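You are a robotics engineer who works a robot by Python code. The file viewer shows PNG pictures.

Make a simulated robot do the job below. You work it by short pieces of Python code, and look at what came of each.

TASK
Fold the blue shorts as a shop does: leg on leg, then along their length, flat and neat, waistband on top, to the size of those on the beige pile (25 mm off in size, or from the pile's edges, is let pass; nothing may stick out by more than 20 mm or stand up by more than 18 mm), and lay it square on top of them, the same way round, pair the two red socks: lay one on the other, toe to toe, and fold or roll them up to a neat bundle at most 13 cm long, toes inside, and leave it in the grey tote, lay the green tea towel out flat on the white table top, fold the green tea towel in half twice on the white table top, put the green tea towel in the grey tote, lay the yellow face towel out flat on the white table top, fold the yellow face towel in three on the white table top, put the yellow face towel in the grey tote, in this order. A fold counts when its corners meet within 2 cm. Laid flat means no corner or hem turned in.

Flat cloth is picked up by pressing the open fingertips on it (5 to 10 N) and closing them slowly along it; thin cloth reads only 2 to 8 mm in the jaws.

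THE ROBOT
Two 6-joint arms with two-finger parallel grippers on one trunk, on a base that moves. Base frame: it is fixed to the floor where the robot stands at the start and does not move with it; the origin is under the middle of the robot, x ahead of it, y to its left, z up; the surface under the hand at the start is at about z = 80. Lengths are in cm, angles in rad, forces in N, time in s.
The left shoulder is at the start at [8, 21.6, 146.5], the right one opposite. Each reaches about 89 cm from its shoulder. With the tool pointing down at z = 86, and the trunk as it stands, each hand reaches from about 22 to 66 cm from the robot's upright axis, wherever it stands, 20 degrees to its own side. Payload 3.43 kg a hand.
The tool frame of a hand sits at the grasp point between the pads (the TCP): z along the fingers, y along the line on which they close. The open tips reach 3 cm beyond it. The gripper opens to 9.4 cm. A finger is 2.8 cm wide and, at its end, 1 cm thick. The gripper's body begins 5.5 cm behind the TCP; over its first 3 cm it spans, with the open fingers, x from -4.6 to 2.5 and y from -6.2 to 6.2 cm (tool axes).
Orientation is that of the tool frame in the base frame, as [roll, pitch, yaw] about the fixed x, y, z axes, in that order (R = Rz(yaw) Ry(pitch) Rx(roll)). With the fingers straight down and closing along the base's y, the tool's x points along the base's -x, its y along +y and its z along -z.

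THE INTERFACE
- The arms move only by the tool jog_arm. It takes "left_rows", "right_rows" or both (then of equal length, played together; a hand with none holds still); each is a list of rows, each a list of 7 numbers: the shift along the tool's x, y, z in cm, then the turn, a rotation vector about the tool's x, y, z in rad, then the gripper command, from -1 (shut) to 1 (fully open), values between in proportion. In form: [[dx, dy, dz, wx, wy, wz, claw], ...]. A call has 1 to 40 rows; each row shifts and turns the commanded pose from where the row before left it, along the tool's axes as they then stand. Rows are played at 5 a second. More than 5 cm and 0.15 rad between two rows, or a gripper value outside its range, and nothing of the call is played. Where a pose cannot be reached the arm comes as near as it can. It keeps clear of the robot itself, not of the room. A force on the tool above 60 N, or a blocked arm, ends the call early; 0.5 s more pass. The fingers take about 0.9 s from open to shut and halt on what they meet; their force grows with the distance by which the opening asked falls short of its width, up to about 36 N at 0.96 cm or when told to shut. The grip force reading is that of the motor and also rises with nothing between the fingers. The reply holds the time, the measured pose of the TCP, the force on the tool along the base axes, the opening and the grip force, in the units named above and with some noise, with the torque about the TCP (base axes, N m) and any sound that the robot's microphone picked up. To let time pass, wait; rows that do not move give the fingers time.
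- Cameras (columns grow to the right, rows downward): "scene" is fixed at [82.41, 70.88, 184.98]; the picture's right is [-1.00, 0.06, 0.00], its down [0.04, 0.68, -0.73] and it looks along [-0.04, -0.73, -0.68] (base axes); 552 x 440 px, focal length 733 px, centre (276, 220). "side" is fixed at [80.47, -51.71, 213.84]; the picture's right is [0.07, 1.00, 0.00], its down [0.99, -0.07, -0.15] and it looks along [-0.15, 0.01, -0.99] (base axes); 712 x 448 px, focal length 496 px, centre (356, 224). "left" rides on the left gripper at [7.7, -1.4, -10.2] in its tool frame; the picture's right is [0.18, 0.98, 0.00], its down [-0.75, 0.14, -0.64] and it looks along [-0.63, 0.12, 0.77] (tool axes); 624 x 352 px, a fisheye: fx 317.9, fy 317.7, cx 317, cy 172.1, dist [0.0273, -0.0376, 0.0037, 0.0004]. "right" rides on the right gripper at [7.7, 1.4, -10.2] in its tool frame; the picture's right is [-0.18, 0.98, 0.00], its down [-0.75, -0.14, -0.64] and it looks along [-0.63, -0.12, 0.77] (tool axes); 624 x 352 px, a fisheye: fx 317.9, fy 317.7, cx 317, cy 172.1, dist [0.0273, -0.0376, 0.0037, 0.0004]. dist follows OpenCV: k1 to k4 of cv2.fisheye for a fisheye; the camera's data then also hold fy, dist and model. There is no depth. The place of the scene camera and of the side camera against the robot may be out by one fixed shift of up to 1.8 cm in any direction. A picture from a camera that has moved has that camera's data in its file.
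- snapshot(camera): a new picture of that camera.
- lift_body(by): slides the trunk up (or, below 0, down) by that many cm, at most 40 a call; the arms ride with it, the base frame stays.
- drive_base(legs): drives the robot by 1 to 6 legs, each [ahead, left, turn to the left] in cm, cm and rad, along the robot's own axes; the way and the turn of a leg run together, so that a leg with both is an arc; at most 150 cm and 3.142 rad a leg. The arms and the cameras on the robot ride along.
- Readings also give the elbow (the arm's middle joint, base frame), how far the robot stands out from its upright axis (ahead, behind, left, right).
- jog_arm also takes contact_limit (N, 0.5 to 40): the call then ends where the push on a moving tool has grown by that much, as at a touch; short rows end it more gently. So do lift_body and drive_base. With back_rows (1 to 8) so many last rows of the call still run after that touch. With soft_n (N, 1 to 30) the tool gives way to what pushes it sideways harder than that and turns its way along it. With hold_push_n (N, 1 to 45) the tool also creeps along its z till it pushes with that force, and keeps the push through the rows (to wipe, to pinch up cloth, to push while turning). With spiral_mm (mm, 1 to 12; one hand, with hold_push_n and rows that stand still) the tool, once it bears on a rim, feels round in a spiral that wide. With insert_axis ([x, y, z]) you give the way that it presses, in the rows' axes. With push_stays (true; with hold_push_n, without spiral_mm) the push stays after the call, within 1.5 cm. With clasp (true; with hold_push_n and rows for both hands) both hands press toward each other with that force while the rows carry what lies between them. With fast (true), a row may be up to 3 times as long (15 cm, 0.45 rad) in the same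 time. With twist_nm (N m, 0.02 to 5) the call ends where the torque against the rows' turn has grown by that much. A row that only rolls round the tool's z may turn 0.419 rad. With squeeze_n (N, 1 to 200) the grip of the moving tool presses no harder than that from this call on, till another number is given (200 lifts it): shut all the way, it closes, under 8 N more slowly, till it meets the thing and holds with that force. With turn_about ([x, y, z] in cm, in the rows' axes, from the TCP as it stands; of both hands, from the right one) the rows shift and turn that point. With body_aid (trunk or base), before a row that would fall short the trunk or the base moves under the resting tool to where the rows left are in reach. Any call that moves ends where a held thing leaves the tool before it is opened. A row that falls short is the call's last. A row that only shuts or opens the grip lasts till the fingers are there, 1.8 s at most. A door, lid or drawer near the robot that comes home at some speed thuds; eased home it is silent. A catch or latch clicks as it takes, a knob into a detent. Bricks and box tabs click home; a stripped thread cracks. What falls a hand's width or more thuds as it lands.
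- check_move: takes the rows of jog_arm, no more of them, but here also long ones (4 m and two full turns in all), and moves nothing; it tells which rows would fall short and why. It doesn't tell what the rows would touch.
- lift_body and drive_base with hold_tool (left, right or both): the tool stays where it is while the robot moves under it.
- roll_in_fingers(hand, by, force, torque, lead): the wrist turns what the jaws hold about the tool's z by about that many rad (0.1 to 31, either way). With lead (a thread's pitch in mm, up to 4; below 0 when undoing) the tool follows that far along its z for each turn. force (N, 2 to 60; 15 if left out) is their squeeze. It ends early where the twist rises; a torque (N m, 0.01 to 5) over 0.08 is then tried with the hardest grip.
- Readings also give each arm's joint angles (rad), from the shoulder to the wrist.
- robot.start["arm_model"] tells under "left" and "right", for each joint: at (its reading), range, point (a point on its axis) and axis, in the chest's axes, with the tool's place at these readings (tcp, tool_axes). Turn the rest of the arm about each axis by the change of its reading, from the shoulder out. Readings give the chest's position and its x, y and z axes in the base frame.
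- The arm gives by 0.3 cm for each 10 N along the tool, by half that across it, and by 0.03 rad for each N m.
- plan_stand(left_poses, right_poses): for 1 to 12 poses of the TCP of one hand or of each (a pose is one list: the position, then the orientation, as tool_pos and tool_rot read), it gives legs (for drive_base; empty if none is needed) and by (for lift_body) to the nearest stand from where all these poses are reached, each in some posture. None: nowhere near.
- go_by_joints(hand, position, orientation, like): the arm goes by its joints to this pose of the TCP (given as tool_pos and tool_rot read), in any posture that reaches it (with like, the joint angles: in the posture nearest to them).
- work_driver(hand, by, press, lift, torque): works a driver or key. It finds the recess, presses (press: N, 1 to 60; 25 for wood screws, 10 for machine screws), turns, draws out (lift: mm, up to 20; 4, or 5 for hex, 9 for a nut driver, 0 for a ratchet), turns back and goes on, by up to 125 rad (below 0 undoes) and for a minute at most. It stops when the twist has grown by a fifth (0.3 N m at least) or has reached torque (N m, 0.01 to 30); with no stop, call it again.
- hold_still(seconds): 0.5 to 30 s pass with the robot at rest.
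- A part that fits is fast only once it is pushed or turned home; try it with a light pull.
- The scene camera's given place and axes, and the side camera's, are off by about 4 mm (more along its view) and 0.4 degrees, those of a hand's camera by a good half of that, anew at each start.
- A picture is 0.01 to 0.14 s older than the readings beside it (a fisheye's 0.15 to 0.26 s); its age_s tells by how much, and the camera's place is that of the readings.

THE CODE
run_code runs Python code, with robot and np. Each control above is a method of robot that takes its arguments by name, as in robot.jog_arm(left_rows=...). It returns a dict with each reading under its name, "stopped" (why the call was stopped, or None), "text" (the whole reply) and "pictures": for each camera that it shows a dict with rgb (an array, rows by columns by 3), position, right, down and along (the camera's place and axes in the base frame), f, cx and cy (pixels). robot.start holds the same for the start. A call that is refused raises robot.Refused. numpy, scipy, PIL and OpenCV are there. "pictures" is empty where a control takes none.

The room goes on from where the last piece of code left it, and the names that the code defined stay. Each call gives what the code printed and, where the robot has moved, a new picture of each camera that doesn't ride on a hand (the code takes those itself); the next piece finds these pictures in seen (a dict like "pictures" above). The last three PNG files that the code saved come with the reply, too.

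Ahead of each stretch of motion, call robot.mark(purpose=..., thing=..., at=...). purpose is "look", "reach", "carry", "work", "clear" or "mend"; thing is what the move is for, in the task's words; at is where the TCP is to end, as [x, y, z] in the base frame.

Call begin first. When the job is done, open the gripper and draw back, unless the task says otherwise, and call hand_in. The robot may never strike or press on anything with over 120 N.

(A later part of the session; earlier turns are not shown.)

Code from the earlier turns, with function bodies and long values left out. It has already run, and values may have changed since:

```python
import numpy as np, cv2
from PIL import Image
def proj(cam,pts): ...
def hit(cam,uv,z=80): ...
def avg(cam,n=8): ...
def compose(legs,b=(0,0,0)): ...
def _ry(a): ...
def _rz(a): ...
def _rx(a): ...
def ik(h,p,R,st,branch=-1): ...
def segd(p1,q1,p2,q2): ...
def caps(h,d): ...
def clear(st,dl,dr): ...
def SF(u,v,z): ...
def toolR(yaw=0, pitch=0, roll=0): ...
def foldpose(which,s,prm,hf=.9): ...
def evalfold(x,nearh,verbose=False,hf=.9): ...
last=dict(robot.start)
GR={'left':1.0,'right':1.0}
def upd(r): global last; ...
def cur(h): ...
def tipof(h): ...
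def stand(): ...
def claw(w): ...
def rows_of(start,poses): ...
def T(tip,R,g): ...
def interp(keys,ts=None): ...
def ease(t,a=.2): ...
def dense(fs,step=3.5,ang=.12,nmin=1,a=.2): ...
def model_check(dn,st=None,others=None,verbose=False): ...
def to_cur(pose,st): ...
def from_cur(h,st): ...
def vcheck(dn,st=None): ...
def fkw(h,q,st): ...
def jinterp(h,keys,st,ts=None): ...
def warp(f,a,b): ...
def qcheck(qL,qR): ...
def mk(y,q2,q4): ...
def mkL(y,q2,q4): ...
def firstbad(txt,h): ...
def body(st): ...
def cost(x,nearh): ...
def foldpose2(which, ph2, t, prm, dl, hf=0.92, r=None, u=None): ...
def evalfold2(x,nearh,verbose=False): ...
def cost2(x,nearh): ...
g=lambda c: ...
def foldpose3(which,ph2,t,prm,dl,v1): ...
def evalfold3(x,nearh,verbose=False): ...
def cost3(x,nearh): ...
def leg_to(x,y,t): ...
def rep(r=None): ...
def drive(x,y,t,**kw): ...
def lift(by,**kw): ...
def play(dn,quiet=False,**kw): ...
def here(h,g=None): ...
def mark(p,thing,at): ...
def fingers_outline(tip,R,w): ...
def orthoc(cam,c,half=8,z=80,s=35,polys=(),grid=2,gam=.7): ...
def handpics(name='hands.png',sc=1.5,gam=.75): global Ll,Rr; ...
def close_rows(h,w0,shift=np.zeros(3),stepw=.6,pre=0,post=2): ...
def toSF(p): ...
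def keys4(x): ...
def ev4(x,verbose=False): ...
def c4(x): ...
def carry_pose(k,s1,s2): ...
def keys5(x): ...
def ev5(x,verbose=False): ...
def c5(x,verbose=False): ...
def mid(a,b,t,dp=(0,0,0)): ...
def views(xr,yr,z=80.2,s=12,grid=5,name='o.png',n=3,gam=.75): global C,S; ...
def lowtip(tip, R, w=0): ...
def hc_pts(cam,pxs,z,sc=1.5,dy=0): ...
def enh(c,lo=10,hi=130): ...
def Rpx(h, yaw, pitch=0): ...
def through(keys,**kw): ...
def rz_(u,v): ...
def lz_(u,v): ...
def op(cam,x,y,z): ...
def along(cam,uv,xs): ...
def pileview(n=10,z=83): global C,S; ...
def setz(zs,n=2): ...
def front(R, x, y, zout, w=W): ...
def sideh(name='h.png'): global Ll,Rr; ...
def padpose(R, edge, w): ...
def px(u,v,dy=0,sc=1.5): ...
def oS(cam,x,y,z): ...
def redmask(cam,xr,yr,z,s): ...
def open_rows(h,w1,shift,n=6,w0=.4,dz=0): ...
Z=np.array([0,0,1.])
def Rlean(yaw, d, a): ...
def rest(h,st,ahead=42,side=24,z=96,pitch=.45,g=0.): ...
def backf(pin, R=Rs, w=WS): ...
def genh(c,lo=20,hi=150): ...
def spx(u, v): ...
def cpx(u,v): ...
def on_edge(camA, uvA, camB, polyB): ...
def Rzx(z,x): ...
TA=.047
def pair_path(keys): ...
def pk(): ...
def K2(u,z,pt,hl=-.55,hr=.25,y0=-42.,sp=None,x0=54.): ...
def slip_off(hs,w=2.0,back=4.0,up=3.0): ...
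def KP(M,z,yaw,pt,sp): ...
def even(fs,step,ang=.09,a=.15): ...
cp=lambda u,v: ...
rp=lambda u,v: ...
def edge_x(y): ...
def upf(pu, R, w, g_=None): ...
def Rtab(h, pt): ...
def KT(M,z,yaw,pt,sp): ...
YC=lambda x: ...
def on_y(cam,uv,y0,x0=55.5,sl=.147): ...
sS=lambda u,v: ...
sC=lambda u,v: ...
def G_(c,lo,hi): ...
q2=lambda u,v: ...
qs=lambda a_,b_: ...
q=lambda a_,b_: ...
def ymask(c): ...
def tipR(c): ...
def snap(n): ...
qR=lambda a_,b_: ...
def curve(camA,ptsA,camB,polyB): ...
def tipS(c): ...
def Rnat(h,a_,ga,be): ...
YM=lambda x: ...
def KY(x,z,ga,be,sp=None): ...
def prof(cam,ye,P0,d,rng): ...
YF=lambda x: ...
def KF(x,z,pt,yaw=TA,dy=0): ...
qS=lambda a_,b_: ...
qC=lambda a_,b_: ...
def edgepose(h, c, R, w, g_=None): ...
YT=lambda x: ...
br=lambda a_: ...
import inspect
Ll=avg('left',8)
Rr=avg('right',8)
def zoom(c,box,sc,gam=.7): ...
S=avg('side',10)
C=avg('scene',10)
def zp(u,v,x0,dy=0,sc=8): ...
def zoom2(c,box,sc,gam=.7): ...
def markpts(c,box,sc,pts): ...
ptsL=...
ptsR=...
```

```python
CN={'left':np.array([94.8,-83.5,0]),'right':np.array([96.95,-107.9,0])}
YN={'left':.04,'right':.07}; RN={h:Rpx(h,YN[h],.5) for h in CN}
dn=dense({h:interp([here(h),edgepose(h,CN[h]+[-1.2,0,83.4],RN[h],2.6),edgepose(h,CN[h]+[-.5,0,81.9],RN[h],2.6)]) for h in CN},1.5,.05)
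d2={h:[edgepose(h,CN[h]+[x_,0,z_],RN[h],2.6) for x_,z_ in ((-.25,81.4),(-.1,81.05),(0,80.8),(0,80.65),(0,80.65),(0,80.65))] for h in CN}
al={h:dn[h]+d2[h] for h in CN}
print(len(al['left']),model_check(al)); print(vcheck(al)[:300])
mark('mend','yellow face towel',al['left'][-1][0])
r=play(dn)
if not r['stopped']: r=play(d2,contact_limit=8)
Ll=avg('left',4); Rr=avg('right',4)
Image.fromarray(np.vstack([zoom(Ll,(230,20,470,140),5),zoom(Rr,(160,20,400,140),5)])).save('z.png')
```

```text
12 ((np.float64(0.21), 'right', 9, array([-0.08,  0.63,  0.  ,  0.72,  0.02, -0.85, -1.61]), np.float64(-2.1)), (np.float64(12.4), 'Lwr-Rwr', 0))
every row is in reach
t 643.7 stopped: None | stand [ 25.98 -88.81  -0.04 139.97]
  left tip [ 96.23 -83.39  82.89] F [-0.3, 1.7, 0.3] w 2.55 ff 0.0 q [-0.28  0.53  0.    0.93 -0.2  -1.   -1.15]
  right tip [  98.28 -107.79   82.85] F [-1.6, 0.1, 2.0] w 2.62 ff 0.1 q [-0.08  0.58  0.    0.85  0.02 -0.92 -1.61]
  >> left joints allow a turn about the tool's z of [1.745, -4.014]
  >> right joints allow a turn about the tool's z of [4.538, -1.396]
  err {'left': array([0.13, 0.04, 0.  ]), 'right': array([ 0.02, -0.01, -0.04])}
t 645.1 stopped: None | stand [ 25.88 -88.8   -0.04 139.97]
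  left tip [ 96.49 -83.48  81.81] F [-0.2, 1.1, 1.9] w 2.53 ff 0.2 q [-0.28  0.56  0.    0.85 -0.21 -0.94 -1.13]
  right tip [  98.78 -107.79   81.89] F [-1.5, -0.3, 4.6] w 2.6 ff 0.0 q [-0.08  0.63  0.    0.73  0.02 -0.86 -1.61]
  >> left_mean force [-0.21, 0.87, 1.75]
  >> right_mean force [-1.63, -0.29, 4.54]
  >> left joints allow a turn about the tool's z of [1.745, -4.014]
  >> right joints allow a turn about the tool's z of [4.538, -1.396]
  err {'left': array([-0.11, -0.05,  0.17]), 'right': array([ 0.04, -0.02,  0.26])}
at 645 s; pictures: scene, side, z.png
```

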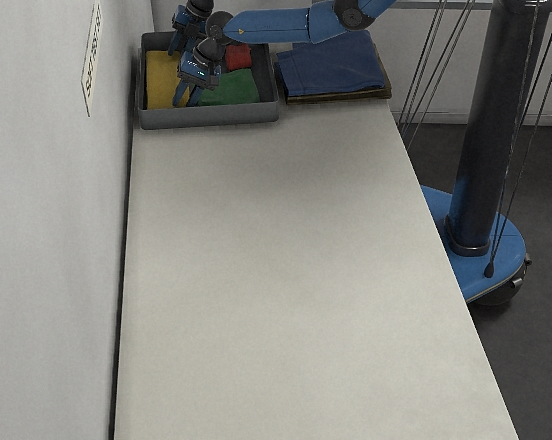

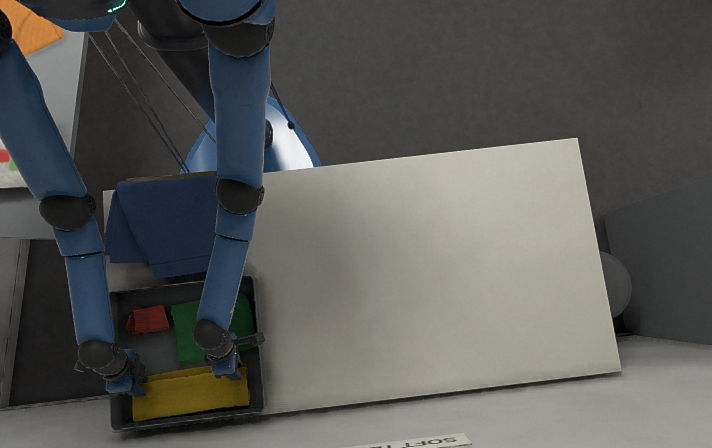

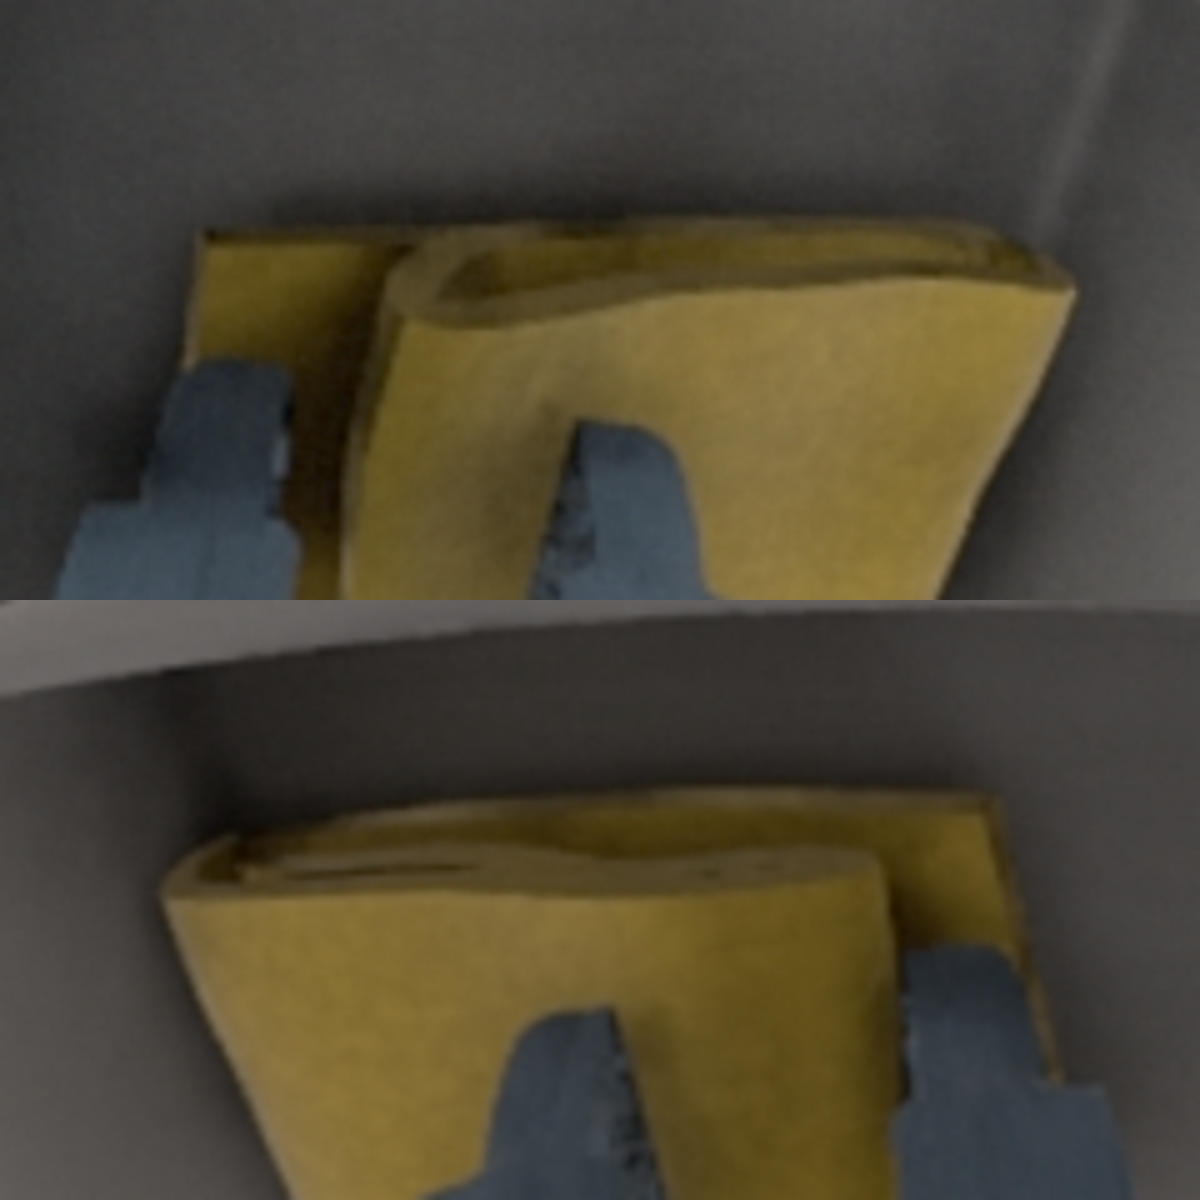

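```python
ws=[2.25,1.9,1.55,1.2,1.2,1.2]; sh=[0,.175,.175,.175,.175,0]
rows={}
for h in CN:
    R=cur(h)[1]; s=-np.sign(R[2,1])
    rows[h+'_rows']=[[0,float(s*d),0,0,0,0,claw(w)] for w,d in zip(ws,sh)]; GR[h]=claw(1.2)
p,R=cur('left'); mark('mend','yellow face towel',p-R[:,1]*np.sign(R[2,1])*.7)
r=upd(robot.jog_arm(**rows)); rep(r)
Ll=avg('left',4); Rr=avg('right',4)
Image.fromarray(np.vstack([zoom(Ll,(230,20,470,140),5),zoom(Rr,(160,20,400,140),5)])).save('z.png')
```

```text
t 646.9 stopped: None | stand [ 25.87 -88.8   -0.04 139.97]
  left tip [ 95.96 -83.45  81.49] F [2.3, 1.5, 2.7] w 1.21 ff 0.0 q [-0.28  0.54  0.    0.87 -0.21 -0.94 -1.13]
  right tip [  98.25 -107.8    81.63] F [-0.1, -1.0, 5.0] w 1.28 ff 2.5 q [-0.07  0.6   0.    0.78  0.03 -0.86 -1.62]
  >> left joints allow a turn about the tool's z of [1.745, -4.014]
  >> right joints allow a turn about the tool's z of [4.538, -1.396]
at 647 s; pictures: scene, side, z.png
```

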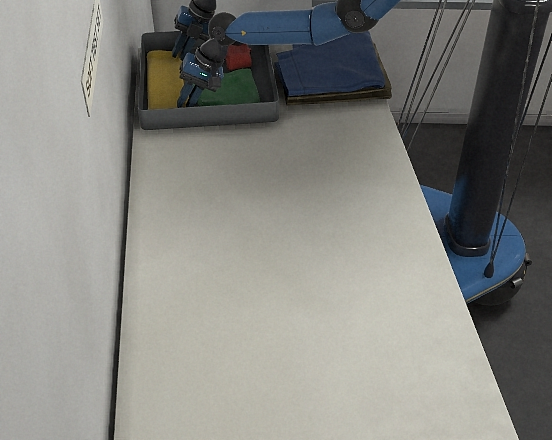

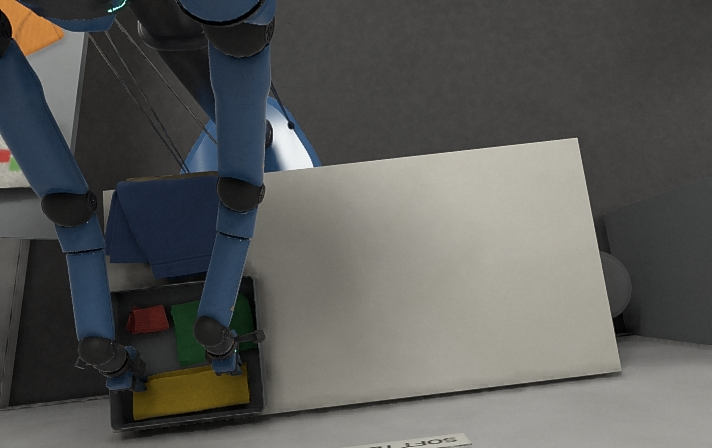

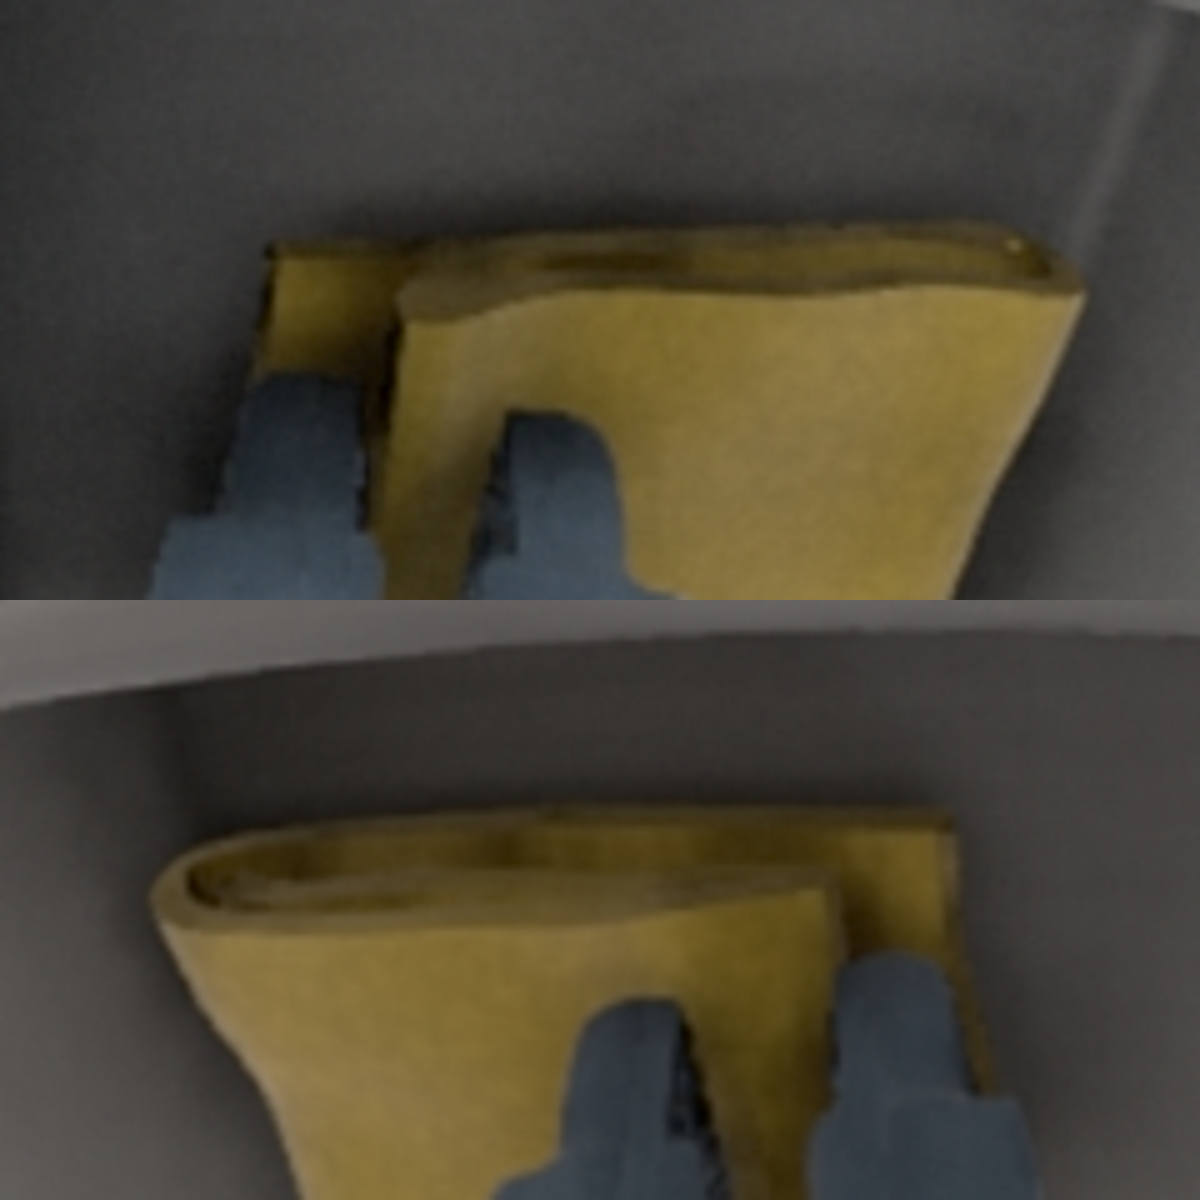

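```python
rows={}
for h in CN:
    R=cur(h)[1]; s=-np.sign(R[2,1]); up=R.T@Z
    rows[h+'_rows']=[[0,0,0,0,0,0,claw(.8)],[0,float(s*.1),0,0,0,0,claw(.4)],[0,0,0,0,0,0,-1.],[0,0,0,0,0,0,-1.],[0,0,0,0,0,0,-1.]]; GR[h]=-1.
r=upd(robot.jog_arm(**rows)); rep(r)
Ll=avg('left',4); Rr=avg('right',4)
Image.fromarray(np.vstack([zoom(Ll,(230,20,470,140),5),zoom(Rr,(160,20,400,140),5)])).save('z.png')
```

```text
t 653.4 stopped: None | stand [ 25.85 -88.79  -0.04 139.97]
  left tip [ 95.81 -83.48  81.41] F [1.4, 0.7, 2.6] w 0.42 ff 35.8 q [-0.28  0.54  0.    0.87 -0.21 -0.95 -1.13]
  right tip [  98.14 -107.81   81.59] F [-1.7, -1.1, 5.5] w 0.68 ff 14.9 q [-0.07  0.59  0.    0.78  0.03 -0.87 -1.61]
  >> left_mean force [1.36, 0.79, 2.68]
  >> right_mean force [-1.91, -1.05, 5.52]
  >> left joints allow a turn about the tool's z of [1.745, -4.014]
  >> right joints allow a turn about the tool's z of [4.538, -1.396]
at 653 s; pictures: scene, side, z.png
```

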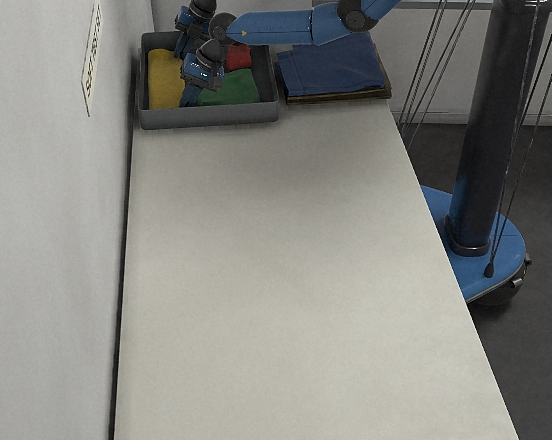

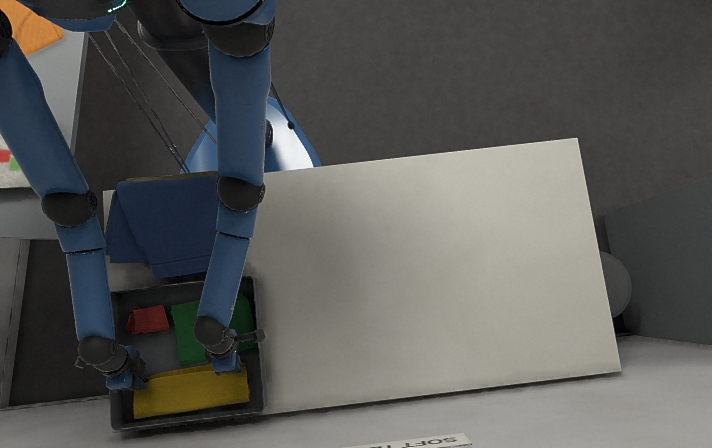

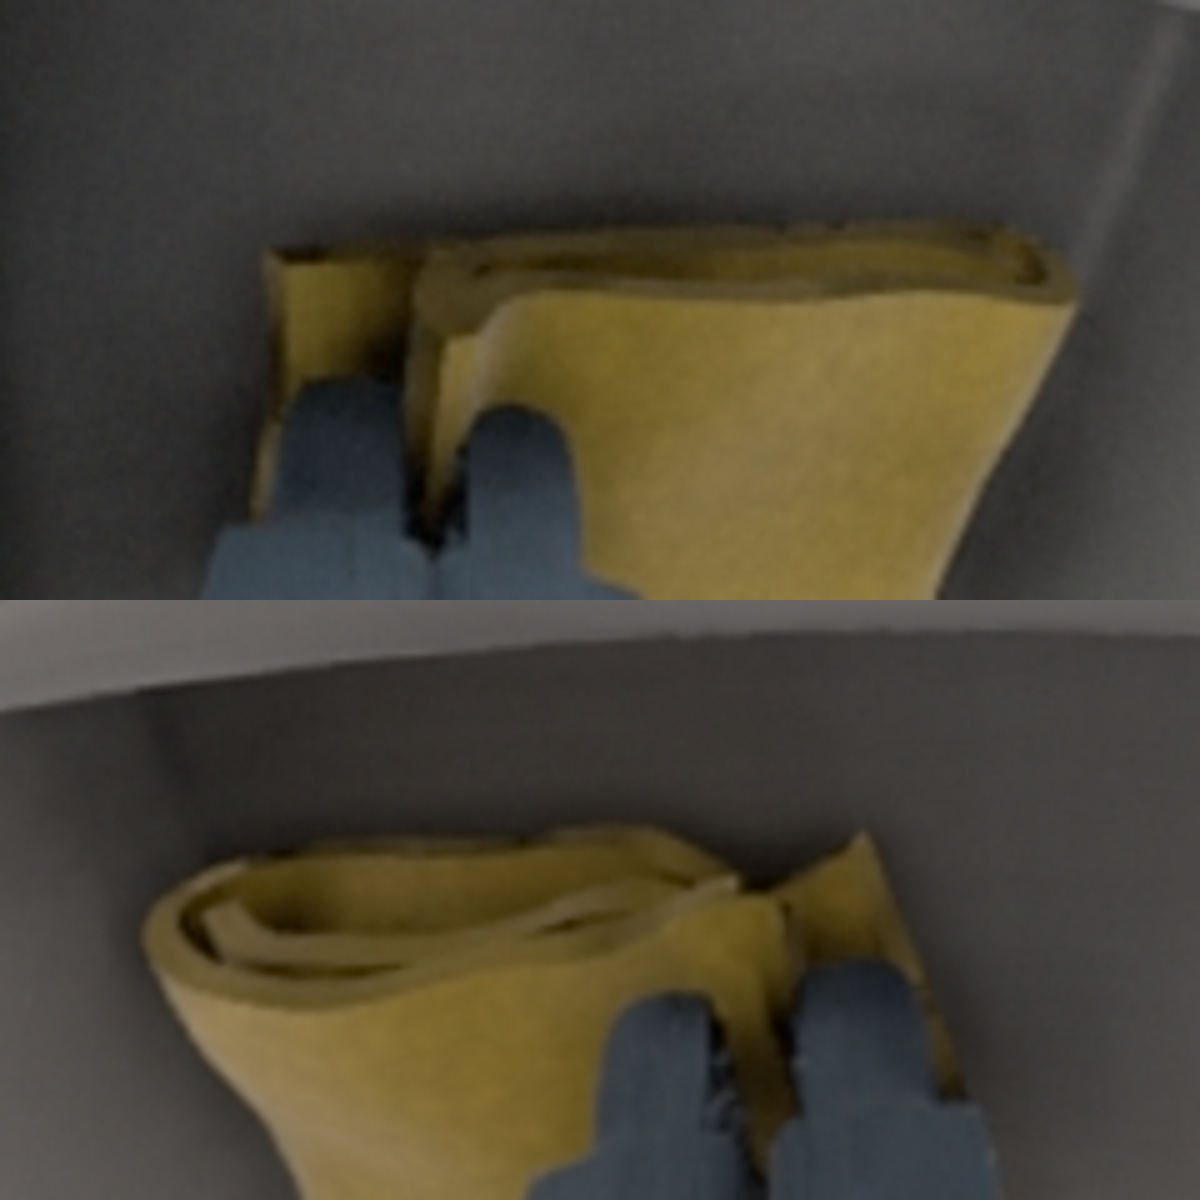

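```python
handpics(); views((88,112),(-116,-76),81,22,2,n=6)
```

```text
at 653 s; pictures: hands.png, o.png
```

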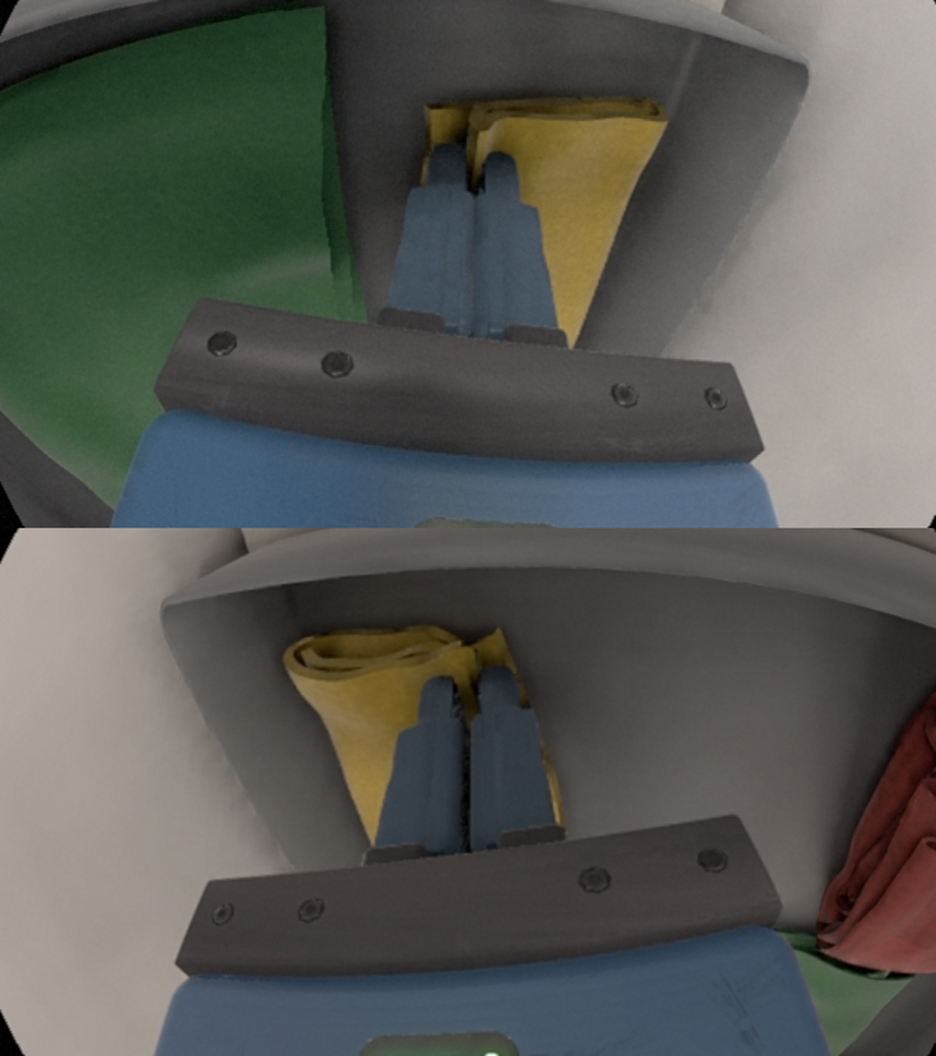

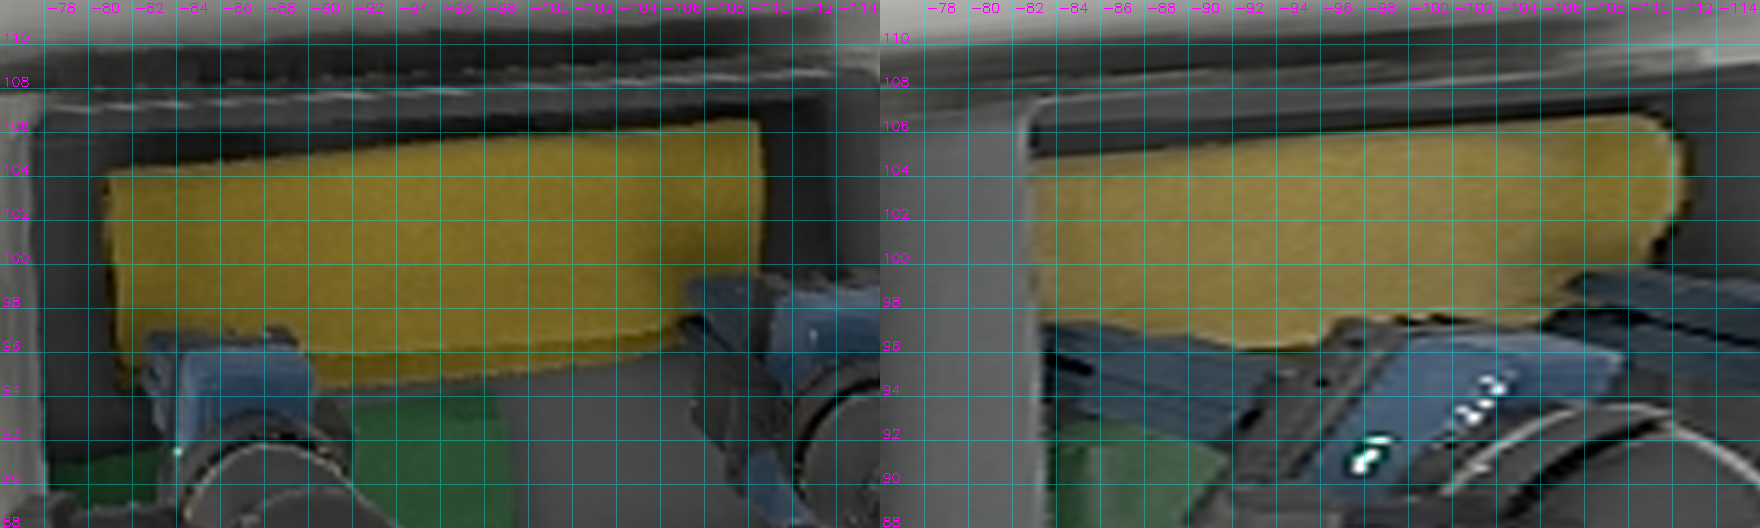

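```python
t0={h:tipof(h) for h in CN}
dn=dense({h:interp([here(h),T(t0[h]+[-.05,0,1.0],Rpx(h,YN[h],.56),-1.),T(t0[h]+[-.35,0,2.3],Rpx(h,YN[h],.68),-1.)]) for h in CN},.7,.05)
print(len(dn['left']),model_check(dn))
mark('mend','yellow face towel',dn['left'][-1][0])
r=play(dn)
Ll=avg('left',4); Rr=avg('right',4)
Image.fromarray(np.vstack([zoom(Ll,(230,10,470,140),5),zoom(Rr,(160,10,400,140),5)])).save('z.png')
views((88,112),(-116,-76),81,22,2,n=6)
```

```text
5 ((np.float64(0.3), 'right', 0, array([-0.07,  0.57,  0.  ,  0.82,  0.03, -0.87, -1.61]), np.float64(-3.0)), (np.float64(15.6), 'Lwr-Rwr', 0))
t 654.8 stopped: None | stand [ 25.95 -88.82  -0.04 139.97]
  left tip [ 95.43 -83.55  83.55] F [0.3, -0.7, -0.4] w 0.4 ff 35.8 q [-0.31  0.4   0.    1.09 -0.31 -0.88 -1.06]
  right tip [  97.69 -107.83   83.61] F [0.5, -1.6, 1.3] w 0.35 ff 36.3 q [-0.08  0.44  0.    1.04  0.02 -0.8  -1.61]
  >> left joints allow a turn about the tool's z of [1.92, -4.014]
  >> right joints allow a turn about the tool's z of [4.538, -1.396]
  err {'left': array([-0.02, -0.07, -0.15]), 'right': array([-0.07, -0.01, -0.27])}
at 655 s; pictures: scene, side, z.png, o.png
```

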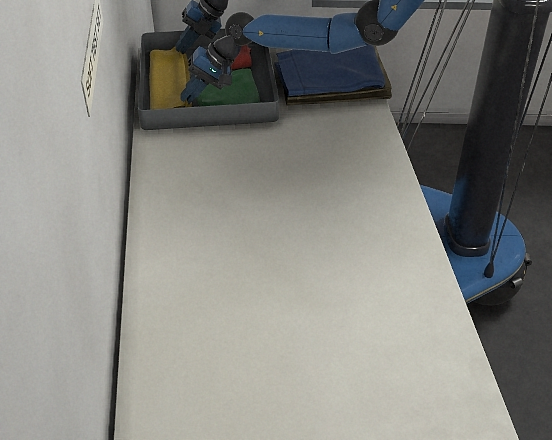

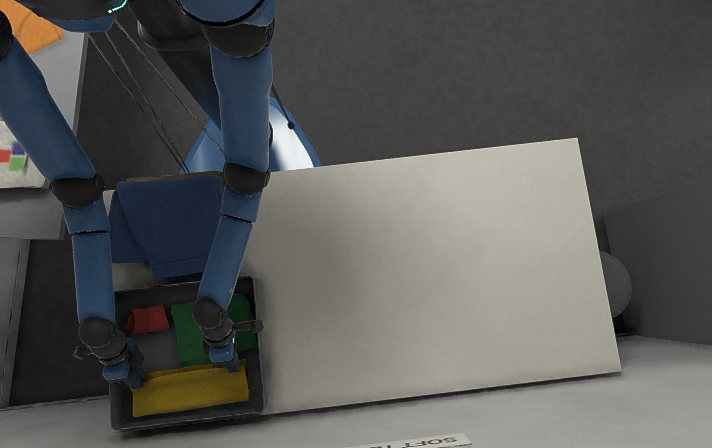

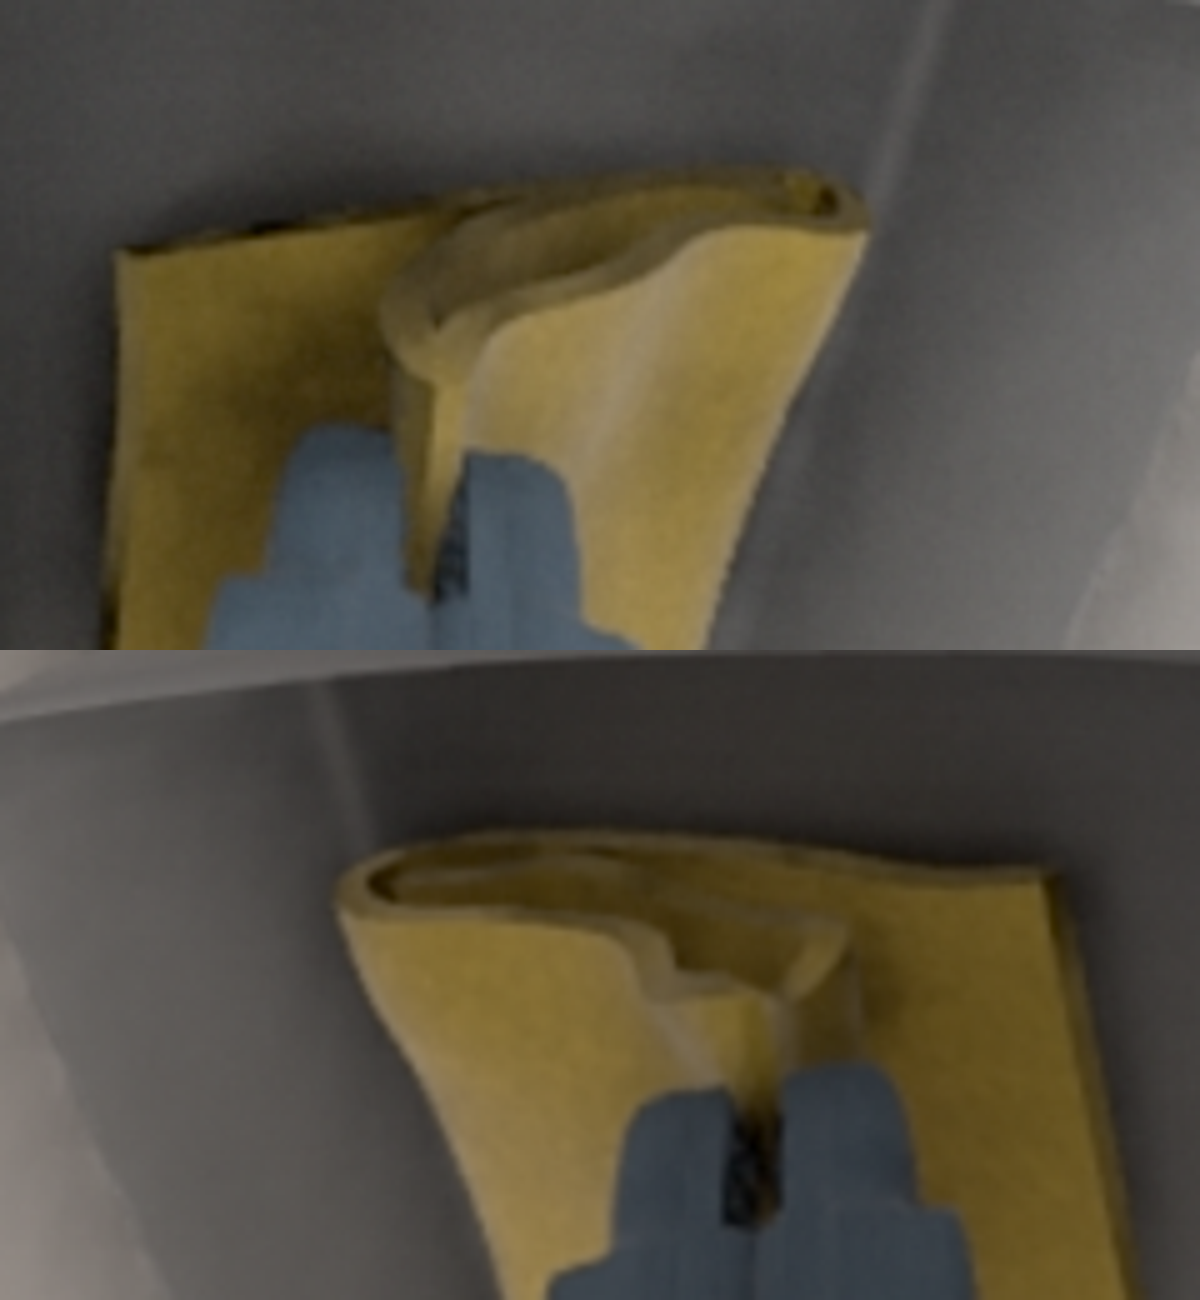

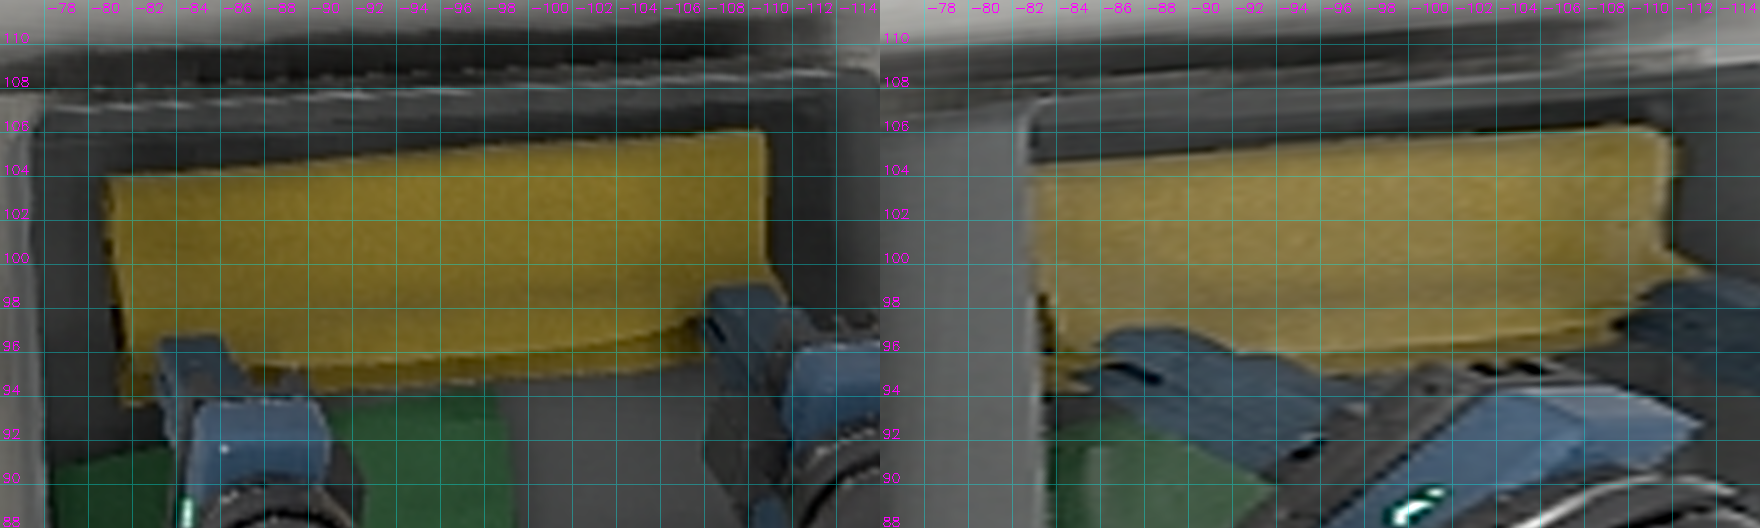

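```python
for nm,c,uv in [('L hem',Ll,(230+122/5,10+255/5)),('L far',Ll,(230+868/5,10+225/5)),('L nose fr',Ll,(230+382/5,10+310/5)),('L flap tip',Ll,(230+800/5,10+195/5)),
                ('R hem',Rr,(160+1048/5,10+228/5)),('R far',Rr,(160+337/5,10+245/5)),('R nose fr',Rr,(160+850/5,10+275/5)),('R flap tip',Rr,(160+385/5,10+240/5))]:
    uv=(uv[0]-.4,uv[1]-.4)
    print(nm,[hit(c,uv,z).round(2).tolist() for z in (80.7,81.1,81.5,81.9,82.4,83)])
S=avg('side',8)
Image.fromarray(zoom2(S,(122,350,262,430),10)).save('z2.png')
```

```text
L hem [[93.25, -81.45, 80.7], [93.01, -81.28, 81.1], [92.76, -81.11, 81.5], [92.51, -80.94, 81.9], [92.21, -80.73, 82.4], [91.84, -80.48, 83.0]]
L far [[105.31, -81.4, 80.7], [104.67, -81.23, 81.1], [104.03, -81.07, 81.5], [103.39, -80.9, 81.9], [102.6, -80.69, 82.4], [101.64, -80.44, 83.0]]
L nose fr [[96.61, -82.33, 80.7], [96.25, -82.13, 81.1], [95.9, -81.93, 81.5], [95.54, -81.73, 81.9], [95.1, -81.48, 82.4], [94.57, -81.19, 83.0]]
L flap tip [[103.44, -80.97, 80.7], [102.86, -80.82, 81.1], [102.28, -80.66, 81.5], [101.71, -80.51, 81.9], [100.98, -80.32, 82.4], [100.12, -80.09, 83.0]]
R hem [[96.44, -110.33, 80.7], [96.2, -110.52, 81.1], [95.96, -110.7, 81.5], [95.71, -110.89, 81.9], [95.41, -111.13, 82.4], [95.05, -111.41, 83.0]]
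R far [[108.44, -108.57, 80.7], [107.81, -108.82, 81.1], [107.18, -109.06, 81.5], [106.55, -109.3, 81.9], [105.77, -109.61, 82.4], [104.82, -109.97, 83.0]]
R nose fr [[98.93, -109.38, 80.7], [98.61, -109.6, 81.1], [98.29, -109.82, 81.5], [97.97, -110.04, 81.9], [97.56, -110.31, 82.4], [97.08, -110.64, 83.0]]
R flap tip [[107.18, -108.78, 80.7], [106.6, -109.02, 81.1], [106.01, -109.25, 81.5], [105.42, -109.49, 81.9], [104.68, -109.79, 82.4], [103.8, -110.14, 83.0]]
at 655 s; pictures: z2.png
```

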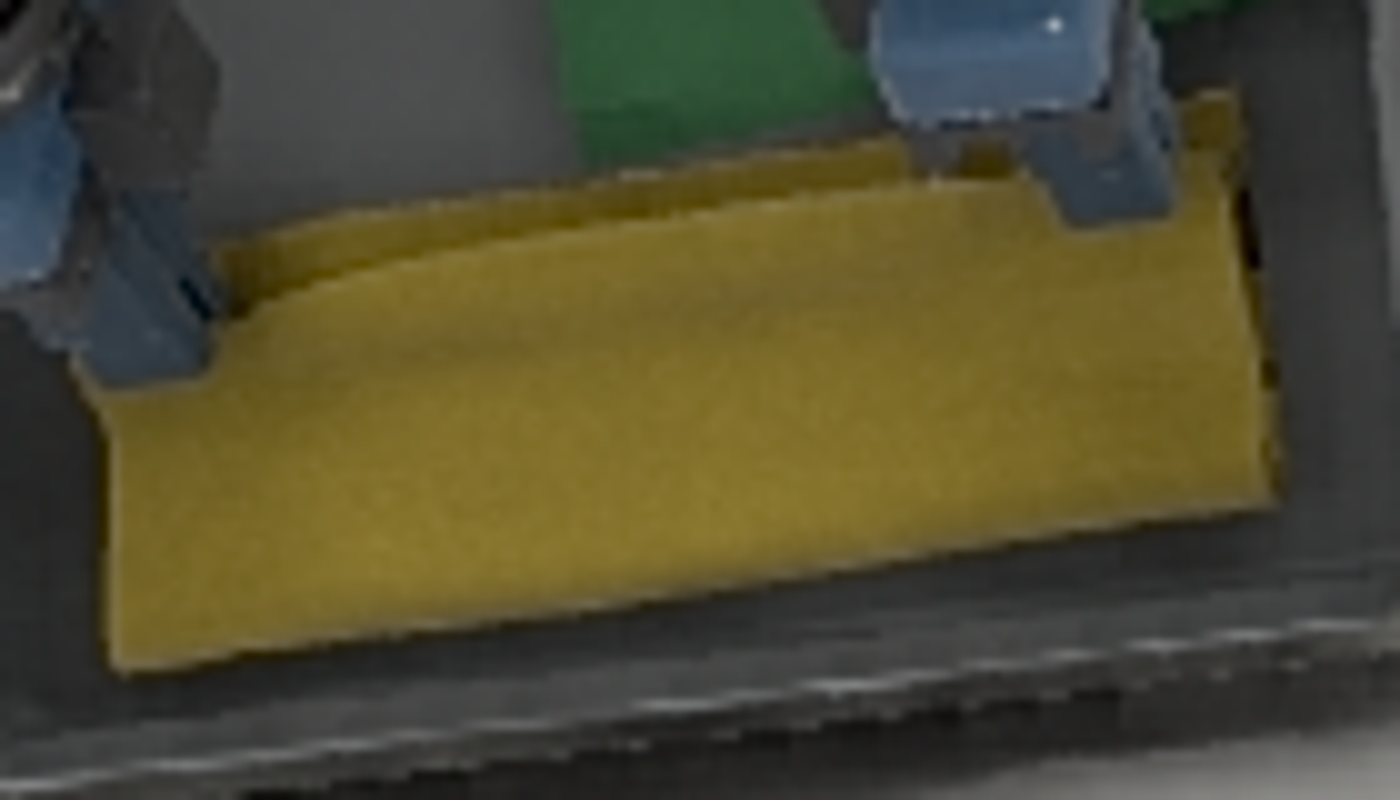

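```python
ks={'left':[here('left'),T((94.75,-83.55,83.2),Rpx('left',.05,.7),-1.),T((94.3,-83.55,81.7),Rpx('left',.05,.72),-1.)],
    'right':[here('right'),T((97.25,-107.85,83.0),Rpx('right',.07,.68),-1.),T((96.9,-107.9,81.72),Rpx('right',.07,.66),-1.)]}
dn=dense({h:interp(ks[h]) for h in ks},.55,.05)
print(len(dn['left']),model_check(dn))
mark('mend','yellow face towel',dn['left'][-1][0])
r=play(dn)
Ll=avg('left',4); Rr=avg('right',4)
Image.fromarray(np.vstack([zoom(Ll,(230,10,470,140),5),zoom(Rr,(160,10,400,140),5)])).save('z.png')
S=avg('side',8)
Image.fromarray(zoom2(S,(122,350,262,430),10)).save('z2.png')
```

```text
7 ((np.float64(0.49), 'right', 6, array([-0.07,  0.43,  0.  ,  0.99,  0.03, -0.76, -1.62]), np.float64(-4.9)), (np.float64(15.4), 'Lelbow-table', 6))
t 657.1 stopped: None | stand [ 25.86 -88.77  -0.04 139.97]
  left tip [ 94.33 -83.52  81.72] F [1.5, 0.8, 1.6] w 0.4 ff 35.8 q [-0.32  0.36  0.    1.07 -0.37 -0.79 -0.98]
  right tip [  96.91 -107.87   82.06] F [-1.1, 0.1, 7.1] w 0.37 ff 36.0 q [-0.07  0.43  0.    1.    0.03 -0.76 -1.62]
  >> left joints allow a turn about the tool's z of [1.92, -3.84]
  >> right joints allow a turn about the tool's z of [4.538, -1.396]
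  err {'left': array([0.03, 0.04, 0.02]), 'right': array([-0.02,  0.03,  0.32])}
at 657 s; pictures: scene, side, z.png, z2.png
```

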